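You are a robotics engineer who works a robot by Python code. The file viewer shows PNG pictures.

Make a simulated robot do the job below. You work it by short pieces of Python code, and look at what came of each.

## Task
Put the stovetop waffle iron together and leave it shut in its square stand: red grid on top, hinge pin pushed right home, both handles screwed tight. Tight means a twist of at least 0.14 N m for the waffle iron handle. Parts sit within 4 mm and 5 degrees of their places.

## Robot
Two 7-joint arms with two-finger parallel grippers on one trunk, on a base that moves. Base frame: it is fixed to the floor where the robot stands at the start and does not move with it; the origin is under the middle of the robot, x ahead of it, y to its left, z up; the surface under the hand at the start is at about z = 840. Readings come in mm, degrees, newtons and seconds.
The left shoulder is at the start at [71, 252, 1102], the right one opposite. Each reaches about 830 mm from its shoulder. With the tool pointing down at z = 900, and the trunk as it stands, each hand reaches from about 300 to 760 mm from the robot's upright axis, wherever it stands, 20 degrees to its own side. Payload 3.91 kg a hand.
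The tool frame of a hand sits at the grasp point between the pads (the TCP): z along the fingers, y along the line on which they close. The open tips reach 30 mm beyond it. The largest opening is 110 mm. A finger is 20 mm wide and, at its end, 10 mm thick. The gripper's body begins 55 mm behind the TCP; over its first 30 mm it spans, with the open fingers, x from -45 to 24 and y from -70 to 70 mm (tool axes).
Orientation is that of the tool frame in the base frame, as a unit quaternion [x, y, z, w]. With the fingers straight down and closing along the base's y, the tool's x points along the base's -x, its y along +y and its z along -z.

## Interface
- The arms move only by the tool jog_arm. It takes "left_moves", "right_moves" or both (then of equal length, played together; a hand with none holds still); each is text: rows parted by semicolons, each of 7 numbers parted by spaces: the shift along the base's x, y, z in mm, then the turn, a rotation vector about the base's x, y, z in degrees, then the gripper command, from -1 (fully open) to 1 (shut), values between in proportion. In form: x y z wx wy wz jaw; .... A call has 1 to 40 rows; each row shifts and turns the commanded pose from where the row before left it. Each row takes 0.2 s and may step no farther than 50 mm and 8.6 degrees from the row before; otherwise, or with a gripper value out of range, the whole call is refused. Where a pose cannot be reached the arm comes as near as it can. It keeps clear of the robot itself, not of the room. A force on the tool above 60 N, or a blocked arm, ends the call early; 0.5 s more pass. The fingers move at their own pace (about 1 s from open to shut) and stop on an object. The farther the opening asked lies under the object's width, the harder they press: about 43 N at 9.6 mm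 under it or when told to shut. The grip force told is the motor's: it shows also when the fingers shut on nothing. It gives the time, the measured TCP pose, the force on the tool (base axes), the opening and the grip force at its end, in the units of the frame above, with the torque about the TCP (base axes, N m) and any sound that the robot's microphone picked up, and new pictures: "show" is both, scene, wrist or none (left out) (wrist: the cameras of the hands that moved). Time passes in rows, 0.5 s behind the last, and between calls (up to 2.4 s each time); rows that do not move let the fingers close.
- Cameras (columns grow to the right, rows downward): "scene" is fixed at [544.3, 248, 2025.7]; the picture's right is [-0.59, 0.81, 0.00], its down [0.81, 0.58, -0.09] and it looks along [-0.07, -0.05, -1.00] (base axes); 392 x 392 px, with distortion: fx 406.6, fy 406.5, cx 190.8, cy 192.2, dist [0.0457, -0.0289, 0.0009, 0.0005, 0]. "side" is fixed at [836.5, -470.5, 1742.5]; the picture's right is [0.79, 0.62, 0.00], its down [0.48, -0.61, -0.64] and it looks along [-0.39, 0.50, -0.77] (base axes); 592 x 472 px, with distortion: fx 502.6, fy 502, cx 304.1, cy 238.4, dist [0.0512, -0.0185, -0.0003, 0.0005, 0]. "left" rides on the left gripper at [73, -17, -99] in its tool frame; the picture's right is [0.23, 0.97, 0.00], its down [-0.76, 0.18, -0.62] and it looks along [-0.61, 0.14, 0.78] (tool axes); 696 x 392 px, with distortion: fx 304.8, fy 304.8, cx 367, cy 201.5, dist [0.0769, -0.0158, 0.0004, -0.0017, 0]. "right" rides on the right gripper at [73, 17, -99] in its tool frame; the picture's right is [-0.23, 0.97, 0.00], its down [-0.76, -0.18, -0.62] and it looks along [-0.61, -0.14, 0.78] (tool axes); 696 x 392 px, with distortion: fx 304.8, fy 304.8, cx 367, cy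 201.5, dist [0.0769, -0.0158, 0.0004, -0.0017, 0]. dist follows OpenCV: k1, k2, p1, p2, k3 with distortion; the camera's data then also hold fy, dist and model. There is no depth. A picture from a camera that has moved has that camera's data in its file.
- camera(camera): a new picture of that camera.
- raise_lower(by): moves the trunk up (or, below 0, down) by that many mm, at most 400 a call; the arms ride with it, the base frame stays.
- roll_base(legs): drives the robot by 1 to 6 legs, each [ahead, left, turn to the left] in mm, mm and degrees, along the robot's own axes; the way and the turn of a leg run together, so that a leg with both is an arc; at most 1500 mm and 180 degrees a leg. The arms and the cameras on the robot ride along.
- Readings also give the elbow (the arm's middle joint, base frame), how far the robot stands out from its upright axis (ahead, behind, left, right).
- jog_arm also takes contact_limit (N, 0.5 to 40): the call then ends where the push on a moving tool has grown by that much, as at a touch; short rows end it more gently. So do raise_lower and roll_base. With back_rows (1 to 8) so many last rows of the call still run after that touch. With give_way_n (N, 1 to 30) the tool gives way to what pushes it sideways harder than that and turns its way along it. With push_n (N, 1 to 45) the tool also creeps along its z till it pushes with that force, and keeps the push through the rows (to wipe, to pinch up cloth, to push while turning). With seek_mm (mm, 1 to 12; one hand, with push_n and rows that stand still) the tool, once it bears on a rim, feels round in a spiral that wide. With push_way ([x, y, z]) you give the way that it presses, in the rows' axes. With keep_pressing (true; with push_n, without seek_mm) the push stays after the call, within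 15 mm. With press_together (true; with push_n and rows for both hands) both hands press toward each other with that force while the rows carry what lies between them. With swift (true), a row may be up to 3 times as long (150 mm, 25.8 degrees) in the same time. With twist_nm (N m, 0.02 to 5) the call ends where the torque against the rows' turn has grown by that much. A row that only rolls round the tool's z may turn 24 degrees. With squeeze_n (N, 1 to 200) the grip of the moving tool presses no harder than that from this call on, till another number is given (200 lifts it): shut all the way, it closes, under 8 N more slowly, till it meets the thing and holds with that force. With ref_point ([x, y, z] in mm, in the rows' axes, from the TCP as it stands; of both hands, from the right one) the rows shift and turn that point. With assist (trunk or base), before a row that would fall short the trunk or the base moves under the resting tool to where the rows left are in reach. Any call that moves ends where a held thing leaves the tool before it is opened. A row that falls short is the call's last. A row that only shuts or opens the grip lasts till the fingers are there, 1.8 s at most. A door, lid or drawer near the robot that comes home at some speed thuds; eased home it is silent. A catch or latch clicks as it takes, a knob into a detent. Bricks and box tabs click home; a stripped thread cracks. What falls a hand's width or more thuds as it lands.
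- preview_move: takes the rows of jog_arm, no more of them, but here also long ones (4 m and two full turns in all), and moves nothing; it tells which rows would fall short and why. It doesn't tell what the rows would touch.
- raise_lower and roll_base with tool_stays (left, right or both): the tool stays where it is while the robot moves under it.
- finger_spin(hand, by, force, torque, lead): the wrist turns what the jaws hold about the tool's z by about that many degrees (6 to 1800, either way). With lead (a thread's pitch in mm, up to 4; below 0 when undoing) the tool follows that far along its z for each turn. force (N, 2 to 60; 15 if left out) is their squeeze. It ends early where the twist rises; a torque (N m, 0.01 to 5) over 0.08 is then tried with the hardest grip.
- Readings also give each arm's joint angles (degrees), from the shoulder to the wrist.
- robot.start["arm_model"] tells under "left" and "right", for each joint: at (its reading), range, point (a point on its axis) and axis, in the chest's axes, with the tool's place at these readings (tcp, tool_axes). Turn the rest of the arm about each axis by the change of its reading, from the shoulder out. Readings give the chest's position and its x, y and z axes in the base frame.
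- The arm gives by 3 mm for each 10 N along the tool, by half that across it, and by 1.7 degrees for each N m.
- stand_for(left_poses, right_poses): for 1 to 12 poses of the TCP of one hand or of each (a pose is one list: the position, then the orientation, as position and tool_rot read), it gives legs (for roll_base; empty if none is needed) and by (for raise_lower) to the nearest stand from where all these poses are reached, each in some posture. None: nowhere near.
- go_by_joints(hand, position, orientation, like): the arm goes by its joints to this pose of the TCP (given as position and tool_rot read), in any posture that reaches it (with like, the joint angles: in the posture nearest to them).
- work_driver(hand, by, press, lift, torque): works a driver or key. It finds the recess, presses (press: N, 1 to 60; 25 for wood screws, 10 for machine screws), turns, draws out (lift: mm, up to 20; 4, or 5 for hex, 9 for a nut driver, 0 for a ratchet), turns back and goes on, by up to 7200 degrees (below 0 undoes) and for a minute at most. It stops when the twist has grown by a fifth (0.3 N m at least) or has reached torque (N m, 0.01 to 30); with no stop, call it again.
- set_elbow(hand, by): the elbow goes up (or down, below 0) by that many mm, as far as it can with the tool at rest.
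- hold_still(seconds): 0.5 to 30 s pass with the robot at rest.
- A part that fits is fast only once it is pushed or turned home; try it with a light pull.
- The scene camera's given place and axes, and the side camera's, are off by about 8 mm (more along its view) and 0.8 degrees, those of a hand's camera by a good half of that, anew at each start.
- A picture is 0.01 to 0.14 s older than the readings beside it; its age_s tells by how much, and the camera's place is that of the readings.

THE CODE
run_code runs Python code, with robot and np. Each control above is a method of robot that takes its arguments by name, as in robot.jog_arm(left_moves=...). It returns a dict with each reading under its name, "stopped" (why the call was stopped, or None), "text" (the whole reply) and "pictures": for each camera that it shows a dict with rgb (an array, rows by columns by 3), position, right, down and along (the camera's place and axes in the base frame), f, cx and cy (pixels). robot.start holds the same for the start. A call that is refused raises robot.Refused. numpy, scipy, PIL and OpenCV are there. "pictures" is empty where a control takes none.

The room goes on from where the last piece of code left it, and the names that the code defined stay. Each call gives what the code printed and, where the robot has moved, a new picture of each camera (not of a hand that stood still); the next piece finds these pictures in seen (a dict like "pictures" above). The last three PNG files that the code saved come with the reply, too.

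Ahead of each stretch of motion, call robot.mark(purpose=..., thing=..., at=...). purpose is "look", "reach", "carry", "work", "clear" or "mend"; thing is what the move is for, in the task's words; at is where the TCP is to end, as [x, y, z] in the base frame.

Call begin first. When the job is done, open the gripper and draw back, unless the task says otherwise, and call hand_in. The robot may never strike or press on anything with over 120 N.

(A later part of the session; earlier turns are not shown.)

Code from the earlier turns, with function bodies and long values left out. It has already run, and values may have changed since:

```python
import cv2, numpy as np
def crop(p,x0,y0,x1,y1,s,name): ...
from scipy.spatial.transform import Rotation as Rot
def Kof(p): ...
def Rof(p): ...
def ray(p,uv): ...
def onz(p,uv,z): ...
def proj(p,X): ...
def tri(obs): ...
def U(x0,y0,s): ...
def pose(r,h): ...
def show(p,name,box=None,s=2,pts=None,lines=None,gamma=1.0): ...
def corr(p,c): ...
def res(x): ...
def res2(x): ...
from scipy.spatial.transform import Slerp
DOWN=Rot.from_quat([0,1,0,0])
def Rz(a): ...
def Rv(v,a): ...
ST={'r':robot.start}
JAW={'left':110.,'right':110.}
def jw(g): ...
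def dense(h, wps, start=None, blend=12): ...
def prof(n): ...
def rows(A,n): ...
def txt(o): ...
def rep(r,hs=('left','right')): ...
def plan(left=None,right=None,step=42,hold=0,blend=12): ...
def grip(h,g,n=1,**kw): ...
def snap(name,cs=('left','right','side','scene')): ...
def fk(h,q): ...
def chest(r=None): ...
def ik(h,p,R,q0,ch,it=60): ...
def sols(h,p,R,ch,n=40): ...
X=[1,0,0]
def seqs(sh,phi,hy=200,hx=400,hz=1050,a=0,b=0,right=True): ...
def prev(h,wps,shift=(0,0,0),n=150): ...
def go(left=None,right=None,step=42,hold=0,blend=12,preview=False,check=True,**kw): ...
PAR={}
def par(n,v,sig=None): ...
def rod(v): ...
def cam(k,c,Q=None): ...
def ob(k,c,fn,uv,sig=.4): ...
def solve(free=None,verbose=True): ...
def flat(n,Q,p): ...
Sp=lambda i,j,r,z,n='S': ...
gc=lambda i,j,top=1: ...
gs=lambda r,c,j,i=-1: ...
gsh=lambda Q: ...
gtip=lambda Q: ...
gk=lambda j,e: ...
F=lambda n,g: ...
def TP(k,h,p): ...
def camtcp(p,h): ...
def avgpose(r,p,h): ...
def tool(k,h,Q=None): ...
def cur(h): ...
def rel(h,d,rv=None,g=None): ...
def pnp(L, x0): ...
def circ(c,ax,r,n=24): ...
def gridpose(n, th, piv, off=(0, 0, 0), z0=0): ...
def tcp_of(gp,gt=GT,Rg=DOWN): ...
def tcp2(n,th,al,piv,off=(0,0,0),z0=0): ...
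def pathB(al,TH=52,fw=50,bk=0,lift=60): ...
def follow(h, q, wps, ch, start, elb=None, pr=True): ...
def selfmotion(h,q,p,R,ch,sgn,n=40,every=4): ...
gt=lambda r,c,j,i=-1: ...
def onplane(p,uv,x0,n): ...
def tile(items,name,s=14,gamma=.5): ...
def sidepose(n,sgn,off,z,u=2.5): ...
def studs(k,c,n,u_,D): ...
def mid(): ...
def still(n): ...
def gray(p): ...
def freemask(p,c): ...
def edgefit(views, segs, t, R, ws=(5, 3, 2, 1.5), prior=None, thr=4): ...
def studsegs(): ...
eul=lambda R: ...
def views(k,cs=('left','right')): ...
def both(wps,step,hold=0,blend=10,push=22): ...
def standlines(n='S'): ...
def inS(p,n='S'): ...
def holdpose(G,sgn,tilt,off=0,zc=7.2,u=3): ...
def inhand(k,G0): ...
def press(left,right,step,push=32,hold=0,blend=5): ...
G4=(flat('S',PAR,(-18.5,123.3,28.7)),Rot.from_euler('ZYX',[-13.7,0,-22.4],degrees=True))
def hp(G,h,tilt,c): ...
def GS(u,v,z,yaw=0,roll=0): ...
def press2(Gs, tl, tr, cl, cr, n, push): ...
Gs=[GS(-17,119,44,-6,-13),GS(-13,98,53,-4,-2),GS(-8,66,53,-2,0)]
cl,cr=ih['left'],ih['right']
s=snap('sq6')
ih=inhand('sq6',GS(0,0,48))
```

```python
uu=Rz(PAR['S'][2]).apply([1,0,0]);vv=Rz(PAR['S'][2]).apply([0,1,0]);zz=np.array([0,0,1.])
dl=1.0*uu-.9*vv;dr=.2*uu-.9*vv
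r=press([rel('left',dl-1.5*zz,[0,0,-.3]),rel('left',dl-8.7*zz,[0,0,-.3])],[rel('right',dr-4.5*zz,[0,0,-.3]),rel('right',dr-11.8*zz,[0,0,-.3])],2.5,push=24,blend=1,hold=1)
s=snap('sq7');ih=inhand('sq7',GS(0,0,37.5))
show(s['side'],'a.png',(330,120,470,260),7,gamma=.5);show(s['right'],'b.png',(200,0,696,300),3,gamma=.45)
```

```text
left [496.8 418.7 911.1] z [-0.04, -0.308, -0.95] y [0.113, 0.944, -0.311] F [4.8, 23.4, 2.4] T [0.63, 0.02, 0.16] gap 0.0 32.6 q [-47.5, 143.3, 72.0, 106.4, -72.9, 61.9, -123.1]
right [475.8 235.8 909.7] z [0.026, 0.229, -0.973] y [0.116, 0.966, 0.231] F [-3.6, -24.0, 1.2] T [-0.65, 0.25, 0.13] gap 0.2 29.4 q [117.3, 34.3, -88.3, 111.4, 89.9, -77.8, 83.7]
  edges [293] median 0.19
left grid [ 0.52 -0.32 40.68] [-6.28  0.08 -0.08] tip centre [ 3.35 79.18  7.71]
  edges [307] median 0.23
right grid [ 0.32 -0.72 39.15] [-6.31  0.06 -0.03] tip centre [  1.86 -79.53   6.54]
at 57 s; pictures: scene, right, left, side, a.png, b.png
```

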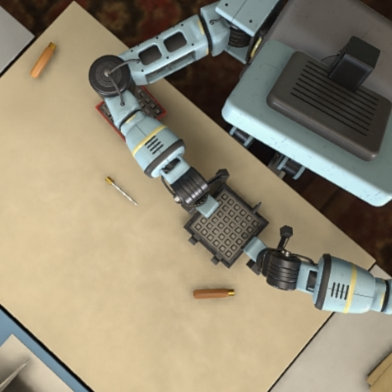

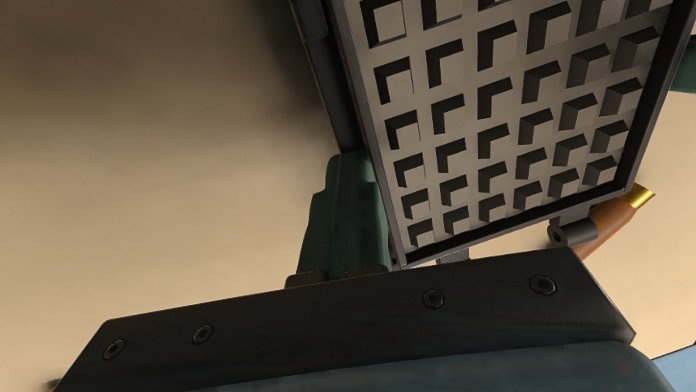

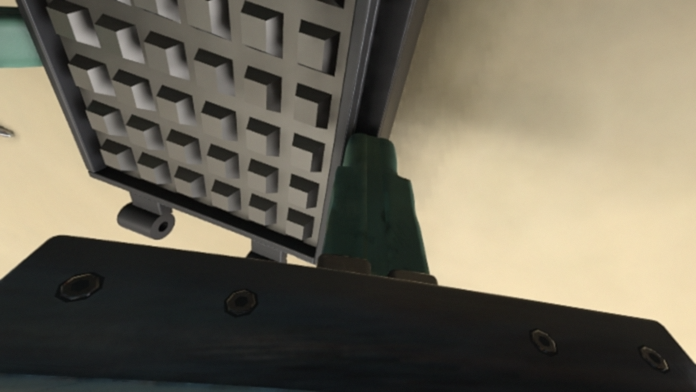

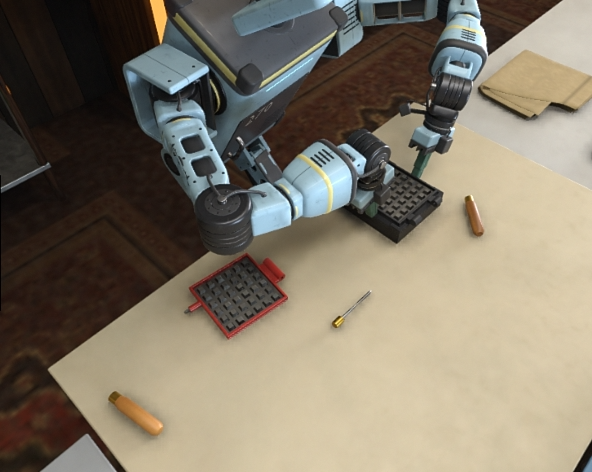

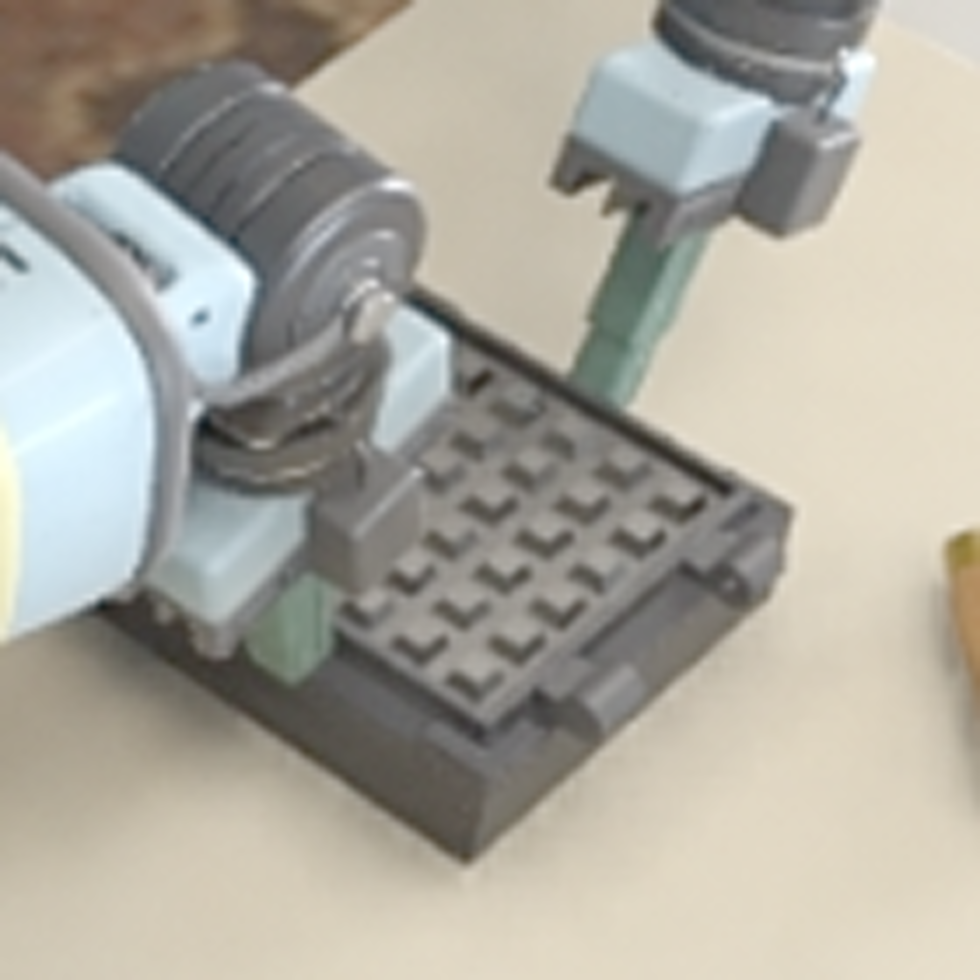

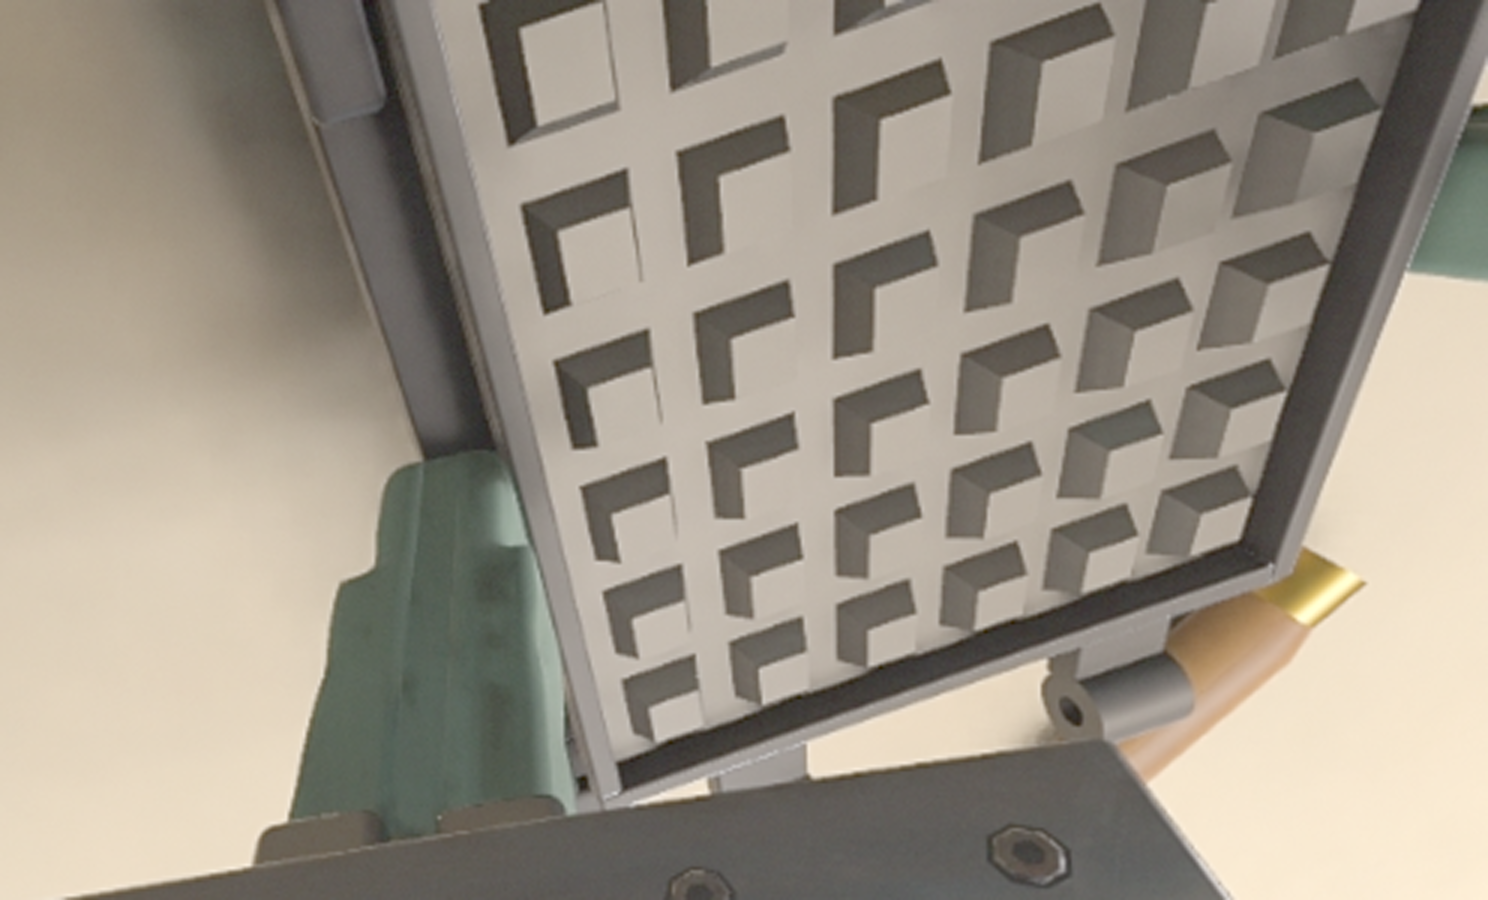

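```python
robot.mark(purpose='clear',thing='black grid',at=[500,450,975])
r=go(left=[rel('left',8*vv),rel('left',16*vv+20*zz),rel('left',30*vv+65*zz)],right=[rel('right',-8*vv),rel('right',-16*vv+20*zz),rel('right',-30*vv+65*zz)],step=14,blend=2)
s=snap('seated');ih=inhand('seated',GS(0,0,39.5))
show(cam('seated','left'),'a.png',(120,0,500,230),4,gamma=.5);show(cam('seated','right'),'b.png',(240,0,620,250),4,gamma=.45);show(s['side'],'c.png',(330,140,460,250),9,gamma=.5)
```

```text
left [497.  439.5 975.1] z [-0.044, -0.335, -0.941] y [0.124, 0.933, -0.338] F [0.3, 1.1, -0.7] T [0.0, 0.0, -0.02] gap 0.0 33.1 q [-41.3, 139.1, 74.8, 106.6, -65.3, 67.5, -127.4]
right [473.3 213.3 974.8] z [0.035, 0.262, -0.964] y [0.11, 0.958, 0.264] F [0.4, -0.2, -0.8] T [-0.01, -0.02, -0.01] gap 0.2 29.7 q [121.8, 38.7, -82.4, 113.5, 96.9, -82.3, 81.9]
  > left joints allow a turn about the tool's z of: [50.0, -310.0]
  > right joints allow a turn about the tool's z of: [90.0, -250.0]
  edges [281] median 0.1
left grid [-0.56 -1.92 39.8 ] [-6.46 -0.07 -0.06] tip centre [  1.83 100.45  72.65]
  edges [285] median 0.12
right grid [ 0.05 -1.54 40.57] [-6.42  0.28  0.06] tip centre [  1.77 -99.7   71.18]
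at 59 s; pictures: scene, right, left, side, a.png, b.png, c.png
```

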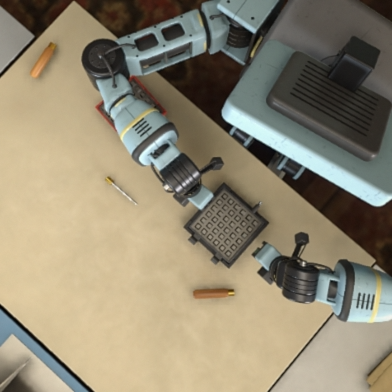

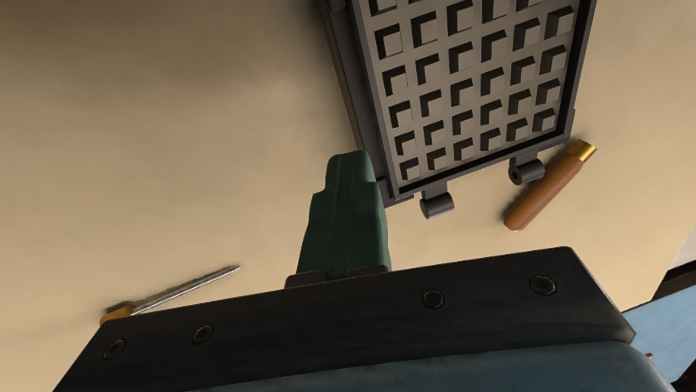

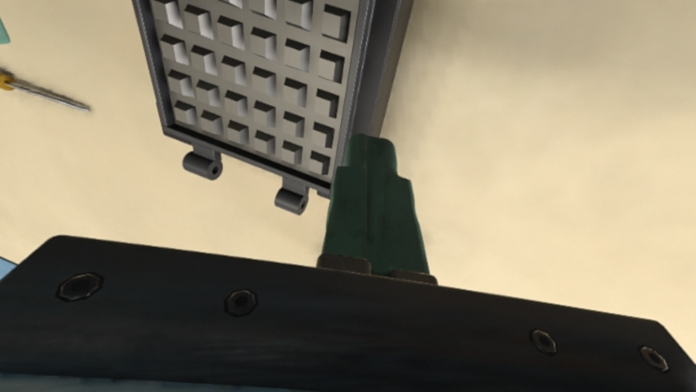

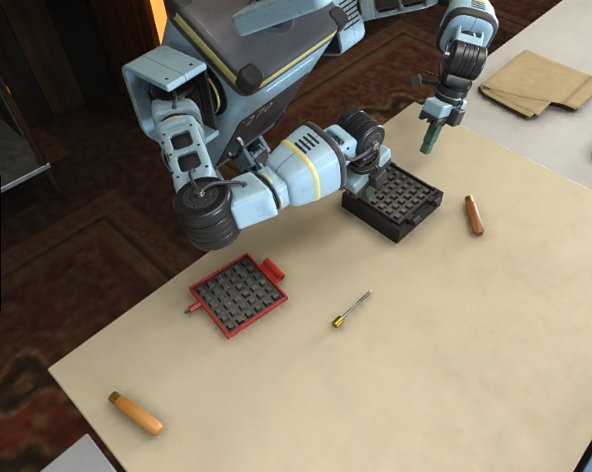

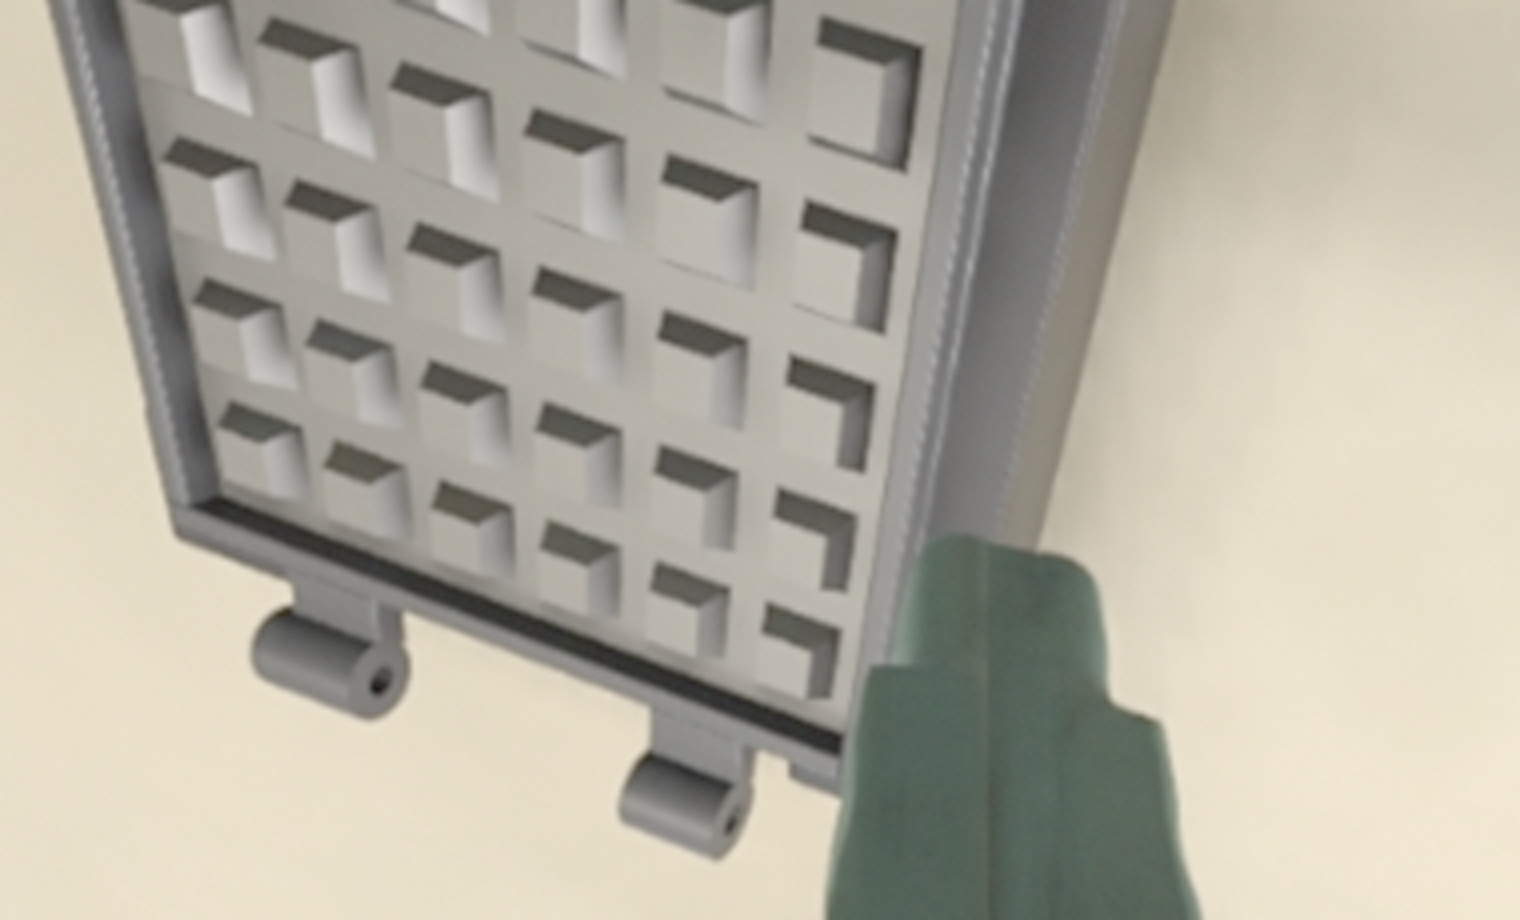

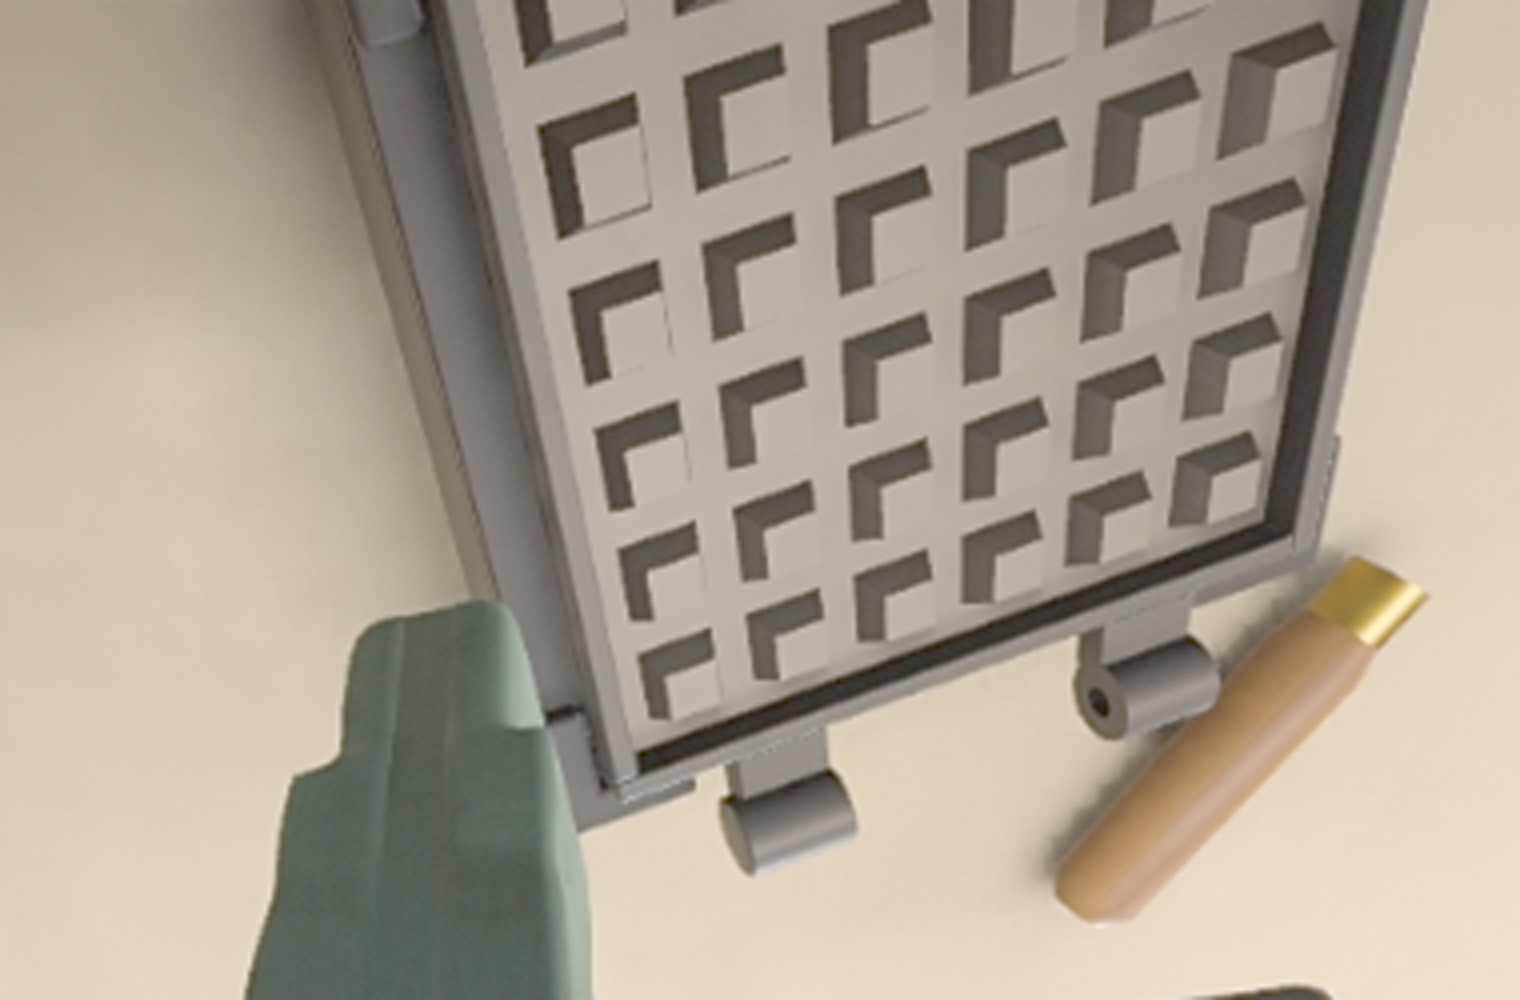

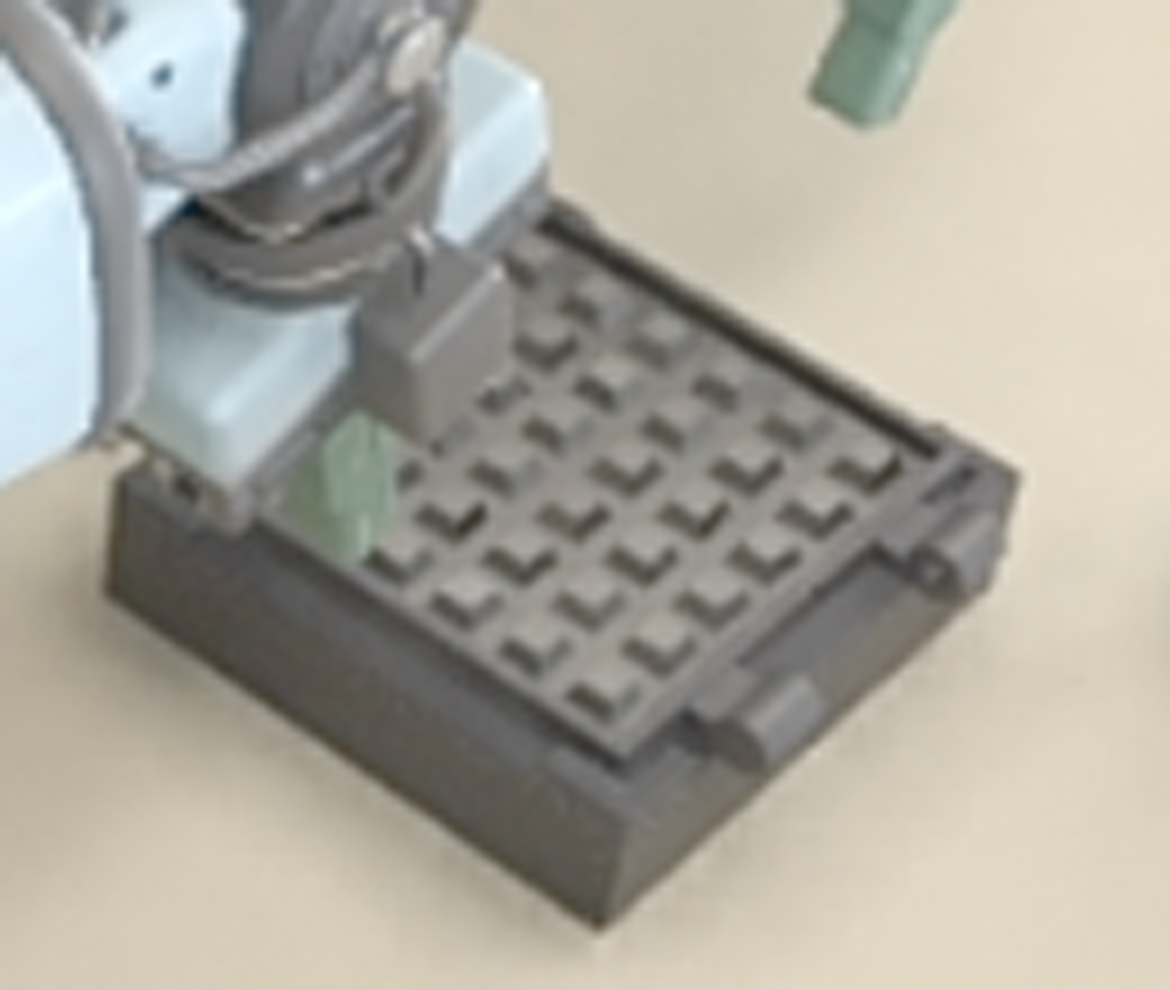

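```python
bp=flat('S',PAR,(-.3,-1.5,0));PAR['I']=np.array([bp[0],bp[1],-6.45]);ZI=40.0
Y=[0,1,0]
def redup(th,yaw=0,lift=0,shift=(0,0,0)):
    Rt=Rv(Y,th);H=np.array([93.7,0,13.]);hz=max(8.7,(Rt.apply(H-[74,0,0]))[2]);R=Rz(PAR['R'][2]+yaw)*Rt
    return flat('R',PAR,(93.7+min(th,13)*.17,0,hz+lift))+shift-R.apply(H),R
def stemgrasp(G,be=10):
    Rg=Rv(Y,-be)*Rz(180)*DOWN;tip=np.array([-85.8,29.8,.8+10*np.sin(np.radians(be))])
    return G[0]+G[1].apply(tip-Rg.apply([0,0,30])),G[1]*Rg
def redon(th,off=(0,0,0)):
    # red grid face down on the black one, its stem end raised by th about the far rim edge
    R=Rz(PAR['I'][2])*Rv(Y,th)*Rv(X,180);return flat('I',PAR,np.array([74,0,ZI+12.8])+off)-R.apply([74,0,12.8]),R
def hang(c,th=105):
    R=Rz(PAR['I'][2])*Rv(Y,th)*Rv(X,180);return np.array(c,float),R
def edgegrasp(G,camside=1,back=0):
    Rg=Rot.from_matrix(np.array([[-camside,0,0],[0,0,camside],[0,1,0]]).T)
    return G[0]+G[1].apply([-45,-74+27-30-back,6.4]),G[1]*Rg
print(np.degrees((hang([0,0,0])[1]*redup(75,96.9)[1].inv()).magnitude()))
g0=stemgrasp(redup(0));print(g0[0])
for c in ([520,300,1030],[540,330,1040]):
  for yw in ((0,0,10,30),(0,10,30,60)):
    W_=[(g0[0]+[0,0,70],g0[1]),g0]+[stemgrasp(redup(t,y)) for t,y in zip((13,30,48,66),yw)]+[stemgrasp(redup(75,96.9,50,(90,80,0))),stemgrasp(hang(c))]
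    prev('right',W_,n=200)
  for cs in (1,-1):
    print(cs,end=' ');prev('left',[edgegrasp(hang(c),cs,70),edgegrasp(hang(c),cs),edgegrasp(redon(50,(0,0,70)),cs),edgegrasp(redon(15,(0,0,30)),cs),edgegrasp(redon(15),cs),edgegrasp(redon(15),cs,50)],n=200)
ch=chest()
for cs in (1,-1): print(cs,sols('left',*edgegrasp(hang(c),cs),ch),'\n',sols('left',*edgegrasp(redon(15),cs),ch))
```

```text
0.015615907716178363
[ 316.54 -176.48  871.39]
right right hand would fall short: row 6, 7, 8 (row 6: joint 1, 4, 6 at its end (1 is at the shoulder); short by 4.0 mm and 2.0 degrees; another posture of the arm reaches the last pose; with assist the rob
right right hand would fall short: row 6, 7, 8 (row 6: joint 4, 6 at its end (1 is at the shoulder); short by 35.0 mm and 20.0 degrees; another posture of the arm reaches the last pose; with assist the robo
1 left left hand would fall short: row 4, 5, 6 (row 4: joint 1, 7 at its end (1 is at the shoulder); short by 39.0 mm and 12.0 degrees; another posture of the arm reaches the last pose; with assist the robot
-1 left left hand would fall short: row 1, 2, 3, 4, 5, 6 (row 1: joint 1, 7 at its end (1 is at the shoulder); short by 55.0 mm and 50.0 degrees; another posture of the arm reaches the last pose; with assist 
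right right hand would fall short: row 6, 7 (row 6: joint 1, 4, 6 at its end (1 is at the shoulder); short by 4.0 mm and 2.0 degrees; another posture of the arm reaches the last pose; with assist the robot 
right right hand would fall short: row 6, 7, 8 (row 6: joint 4, 6 at its end (1 is at the shoulder); short by 35.0 mm and 20.0 degrees; another posture of the arm reaches the last pose; with assist the robo
1 left left hand would fall short: row 4, 5, 6 (row 4: joint 1, 7 at its end (1 is at the shoulder); short by 39.0 mm and 12.0 degrees; another posture of the arm reaches the last pose; with assist the robot
-1 left left hand would fall short: row 1, 2, 3, 4, 5, 6 (row 1: joint 1, 7 at its end (1 is at the shoulder); short by 70.0 mm and 52.0 degrees; another posture of the arm reaches the last pose; with assist 
1 {1: (54, [89.0, 37.0, -44.0, 90.0, -40.0, 61.0, -48.0], [332.0, 750.0, 976.0]), 0: (31, [81.0, 28.0, -29.0, 90.0, 125.0, -70.0, 141.0], [333.0, 711.0, 934.0])} 
 {1: (32, [46.0, 16.0, -8.0, 107.0, -74.0, 83.0, -135.0], [199.0, 654.0, 800.0]), 0: (35, [46.0, 19.0, -11.0, 107.0, 109.0, -80.0, 44.0], [201.0, 671.0, 806.0])}
-1 {1: (44, [126.0, 46.0, -103.0, 90.0, 11.0, 53.0, 95.0], [335.0, 784.0, 1124.0]), 0: (42, [79.0, 25.0, -24.0, 90.0, 122.0, -73.0, -37.0], [333.0, 698.0, 924.0])} 
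 {0: (29, [51.0, 33.0, -25.0, 107.0, 121.0, -66.0, -143.0], [212.0, 736.0, 844.0]), 1: (37, [51.0, 32.0, -24.0, 107.0, -60.0, 67.0, 38.0], [211.0, 732.0, 841.0])}
at 59 s; pictures: scene, side
```

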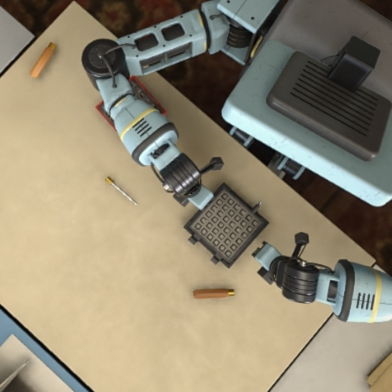

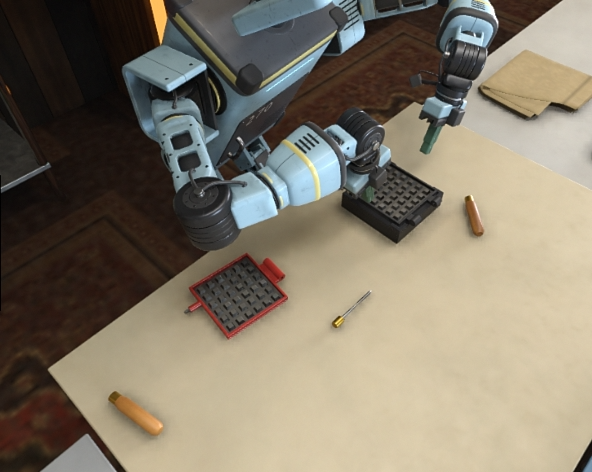

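```python
c=[545,300,1035]
def raisepath(sx,sy,yw=(3,22,48,75),be=10):
    return [stemgrasp(redup(t,y,0,(sx*f,sy*f,0)),be) for t,y,f in zip((13,30,48,66),yw,(0,.1,.45,.9))]+[stemgrasp(redup(75,96.9,45,(sx+65,sy+20,0)),be),stemgrasp(hang([c[0],120,c[2]]),be),stemgrasp(hang(c),be)]
for sx,sy in ((70,-50),(90,-60),(60,-100)):
    prev('right',[(g0[0]+[0,0,70],g0[1]),g0]+raisepath(sx,sy),n=200)
print('final, cs=-1');O=selfmotion('left',np.array([51.0, 32.0, -24.0, 107.0, -60.0, 67.0, 38.0]),*edgegrasp(redon(15),-1),ch,1,n=48,every=6)
print('final, cs=+1');O=selfmotion('left',np.array([46.0, 19.0, -11.0, 107.0, 109.0, -80.0, 44.0]),*edgegrasp(redon(15),1),ch,1,n=30,every=5)
```

```text
right every row is in reach
right every row is in reach
right every row is in reach
final, cs=-1
   5 [ 59.  43. -40. 107. -45.  56.  28.] [229. 780. 890.]
   11 [ 71.  50. -57. 107. -31.  49.  16.] [248. 807. 938.]
   17 [ 85.  54. -75. 107. -16.  45.   4.] [266. 819. 981.]
   23 [ 99.  55. -93. 107.  -1.  43.  -8.] [ 284.  821. 1021.]
   29 [ 112.   53. -111.  107.   14.   44.  -21.] [ 302.  816. 1062.]
   35 [ 125.   48. -129.  107.   30.   48.  -34.] [ 322.  800. 1104.]
   41 [ 136.   40. -145.  107.   45.   55.  -46.] [ 344.  768. 1150.]
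   47 [ 137.   39. -147.  107.   47.   57.  -47.] [ 347.  763. 1156.]
final, cs=+1
   4 [ 50.  31. -23. 107. 120. -68.  38.] [211. 730. 839.]
   9 [ 57.  41. -36. 107. 131. -58.  30.] [225. 772. 880.]
   14 [ 67.  48. -51. 107. 144. -51.  21.] [241. 799. 921.]
   19 [ 77.  52. -66. 107. 156. -46.  11.] [257. 814. 958.]
   24 [ 85.  54. -75. 107. 164. -45.   4.] [266. 819. 981.]
   29 [ 85.  54. -75. 107. 164. -45.   4.] [266. 819. 981.]
at 59 s; pictures: scene, side
```

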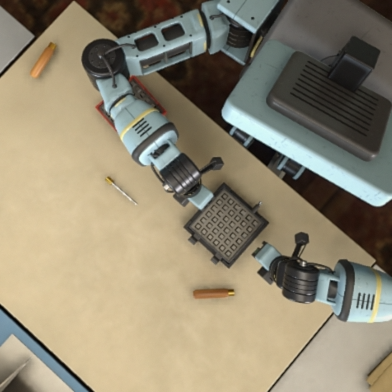

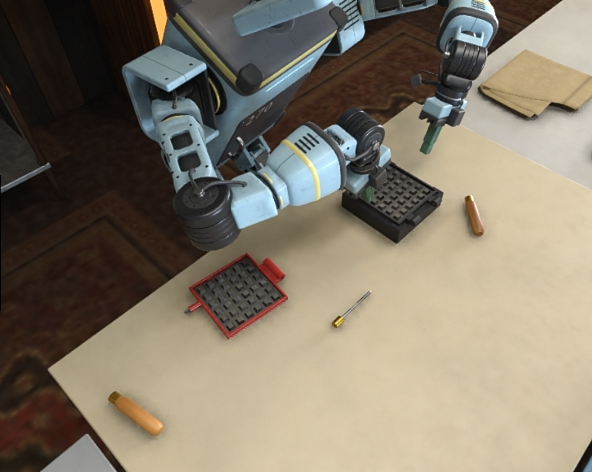

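```python
robot.mark(purpose='reach',thing='red grid',at=list(g0[0]))
r=go(right=[(g0[0]+[10,30,60],g0[1],34),(g0[0]+[0,0,25],g0[1],34)],left=[rel('left',[15,40,95],[-12,0,0],44)],blend=8)
s=snap('preR')
def studsegs(i0=-1):
    S_=[]
    for r_ in range(6):
        for c_ in range(6):
            P4=np.array([gs(r_,c_,-1,i0)(PAR),gs(r_,c_,1,i0)(PAR),gt(r_,c_,1,i0)(PAR),gt(r_,c_,-1,i0)(PAR)])
            for i in range(4): S_.append((P4[i],P4[(i+1)%4],P4.mean(0)))
    return S_
def gridlines(G,red=True):
    a=74.3;sq=lambda z:[(a,a,z),(a,-a,z),(-a,-a,z),(-a,a,z),(a,a,z)]
    L=[sq(0),sq(12.7),circ((-100.3,29.8,6.6),(1,0,0),6.3),circ((-112.1,29.8,6.6),(1,0,0),4)]+[circ((93.7,v,13),(0,1,0),8.7) for v in ((-29,29) if red else (-52,-29.9,29.9,48.8))]
    return [G[0]+G[1].apply(l) for l in L]
show(cam('preR','right'),'a.png',(120,0,660,280),2.8,gamma=.7,lines=gridlines(redup(0)))
```

```text
left [ 512.5  479.2 1071.5] z [-0.042, -0.522, -0.852] y [0.125, 0.843, -0.523] F [-0.4, -0.5, 0.5] T [0.02, -0.01, 0.03] gap 43.3 0.0 q [-39.3, 131.1, 84.0, 100.1, -52.9, 74.4, -138.0]
right [ 314.1 -176.3  898.4] z [0.044, 0.172, -0.984] y [0.972, -0.233, 0.003] F [0.0, 0.3, 0.3] T [-0.02, 0.02, -0.01] gap 33.6 0.0 q [116.0, 108.8, -90.4, 124.3, 97.7, -81.3, 118.0]
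  > left joints allow a turn about the tool's z of: [40.0, -340.0]
  > right joints allow a turn about the tool's z of: [50.0, -290.0]
at 63 s; pictures: scene, right, left, side, a.png
```

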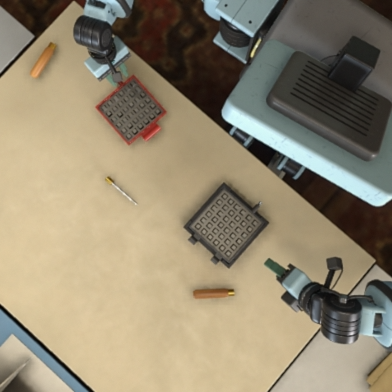

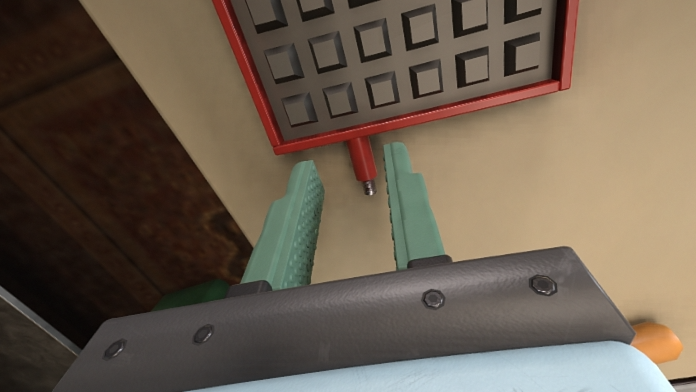

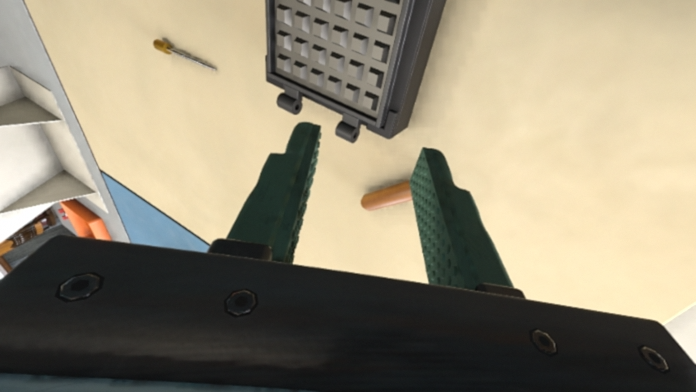

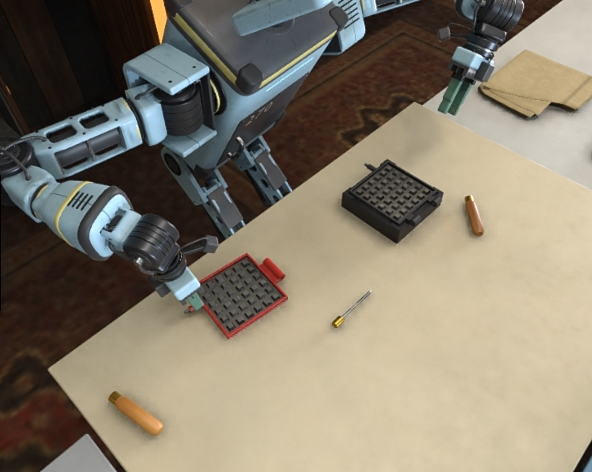

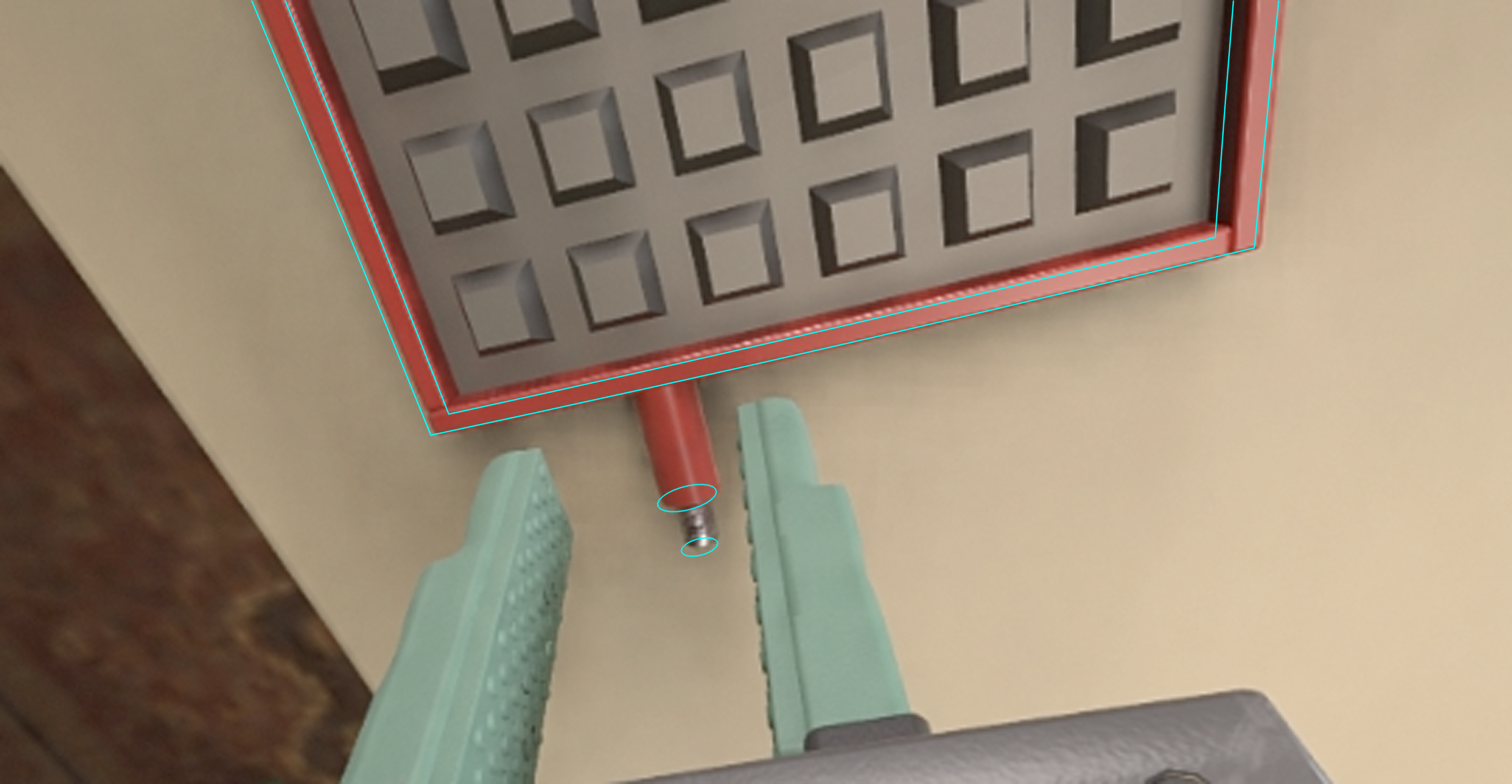

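```python
def basesegs():
    S_=[]
    for r_ in range(6):
        for c_ in range(6):
            P4=np.array([gs(r_,c_,j,i)(PAR) for j,i in ((-1,-1),(1,-1),(1,1),(-1,1))])
            for i in range(4): S_.append((P4[i],P4[(i+1)%4],P4.mean(0)))
    return S_
def redfit(k,G,c='right',ws=(5,3,2,1.5)):
    t,R=edgefit(views(k,[c]),basesegs(),G[0],G[1].as_matrix(),ws=ws);tt,RT=tool(k,c)
    print(' red',t,eul(R),'| tip in grid',R.T@(tt+RT@[0,0,30]-t),'tool z in grid',np.round(R.T@RT[:,2],3).tolist(),'y',np.round(R.T@RT[:,1],3).tolist());return t,Rot.from_matrix(R)
G=redfit('preR',redup(0))
PAR['R'][:2]=(PAR['R'][:2]+G[0][:2])/2
g0=stemgrasp((G[0],Rz(eul(G[1].as_matrix())[0])));g0[0][2]=871.4;print(g0[0])
prev('right',[g0]+raisepath(75,-55))
r=go(right=[g0+(28,)],step=10)
s=snap('atR');G=redfit('atR',G)
```

```text
edges [238] median 0.36
 red [367.31 -95.18 838.87] [76.62  0.51  0.74] | tip in grid [-85.13  33.44  29.  ] tool z in grid [0.185, -0.016, -0.983] y [-0.001, -1.0, 0.016]
[ 317.26 -176.82  871.4 ]
right every row is in reach
right [ 318.6 -177.2  871.4] z [0.041, 0.17, -0.985] y [0.973, -0.233, 0.001] F [-1.7, 1.0, 8.1] T [0.0, 0.08, 0.02] gap 27.9 0.0 q [113.4, 107.4, -93.5, 122.8, 95.4, -76.4, 117.4]
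  > right joints allow a turn about the tool's z of: [50.0, -290.0]
  edges [214] median 0.36
 red [366.82 -94.91 838.32] [76.71  0.77  0.28] | tip in grid [-85.24  28.78   2.99] tool z in grid [0.187, -0.005, -0.982] y [-0.003, -1.0, 0.004]
at 65 s; pictures: scene, right, side
```

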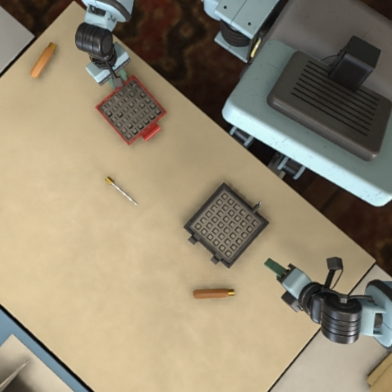

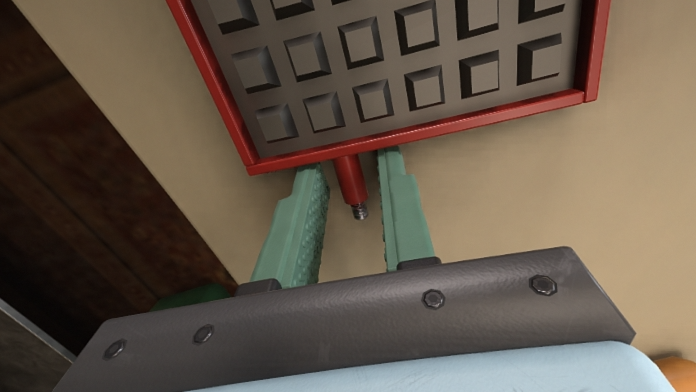

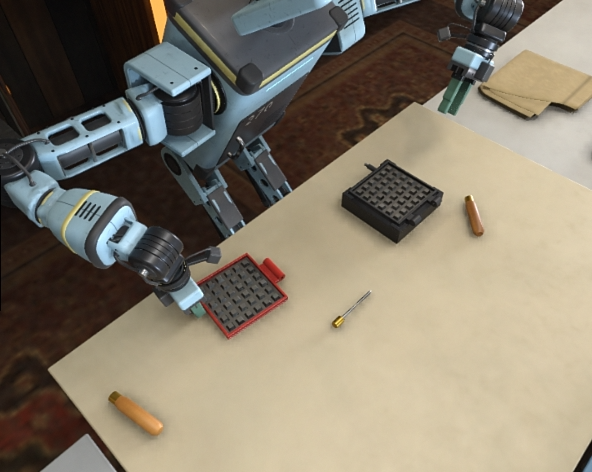

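```python
d=G[1].apply([0,1,0])+[0,0,2.3]
r=robot.jog_arm(right_moves=txt([list(d)+[0,0,0,jw(27)],[0]*6+[1],[0]*6+[1]]));ST['r']=r;JAW['right']=0;rep(r,['right'])
s=snap('gripR');G=redfit('gripR',G)
robot.mark(purpose='carry',thing='red grid',at=list(stemgrasp(hang(c))[0]))
ths=np.arange(6,67,6);W_=[stemgrasp(redup(t,np.interp(t,[0,13,30,48,66],[0,3,22,48,75]),0,np.array([75,-55,0])*np.interp(t,[0,13,30,48,66],[0,0,.1,.45,.9]))) for t in ths]
r=go(right=W_,step=24,blend=4,hold=2)
s=snap('upR');G=redfit('upR',redup(66,75,0,(67.5,-49.5,0)),ws=(8,5,3,2,1.5))
show(s['side'],'a.png',(160,170,380,370),5,gamma=.7)
```

```text
right [ 317.7 -178.1  870.4] z [0.041, 0.167, -0.985] y [0.973, -0.233, 0.001] F [0.8, 0.9, -0.4] T [0.08, -0.02, 0.07] gap 12.5 42.9 q [113.4, 107.6, -93.3, 123.2, 95.4, -76.4, 117.4]
  edges [213] median 0.35
 red [366.47 -96.29 836.78] [76.83  0.6   0.3 ] | tip in grid [-85.25  30.06   3.24] tool z in grid [0.181, -0.004, -0.983] y [-0.004, -1.0, 0.003]
right [ 495.2 -105.3 1024. ] z [0.727, -0.392, -0.563] y [0.475, 0.88, 0.001] F [-0.4, -1.5, -0.7] T [-0.05, 0.21, 0.06] gap 12.5 42.7 q [117.2, 82.3, -80.9, 136.8, 39.4, -86.9, 82.1]
  > right joints allow a turn about the tool's z of: [90.0, -250.0]
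  edges [119] median 0.2
 red [502.96 -76.06 928.05] [151.62  66.78   0.76] | tip in grid [-85.66  29.65   2.51] tool z in grid [0.192, -0.013, -0.981] y [-0.001, -1.0, 0.013]
at 72 s; pictures: scene, right, side, a.png
```

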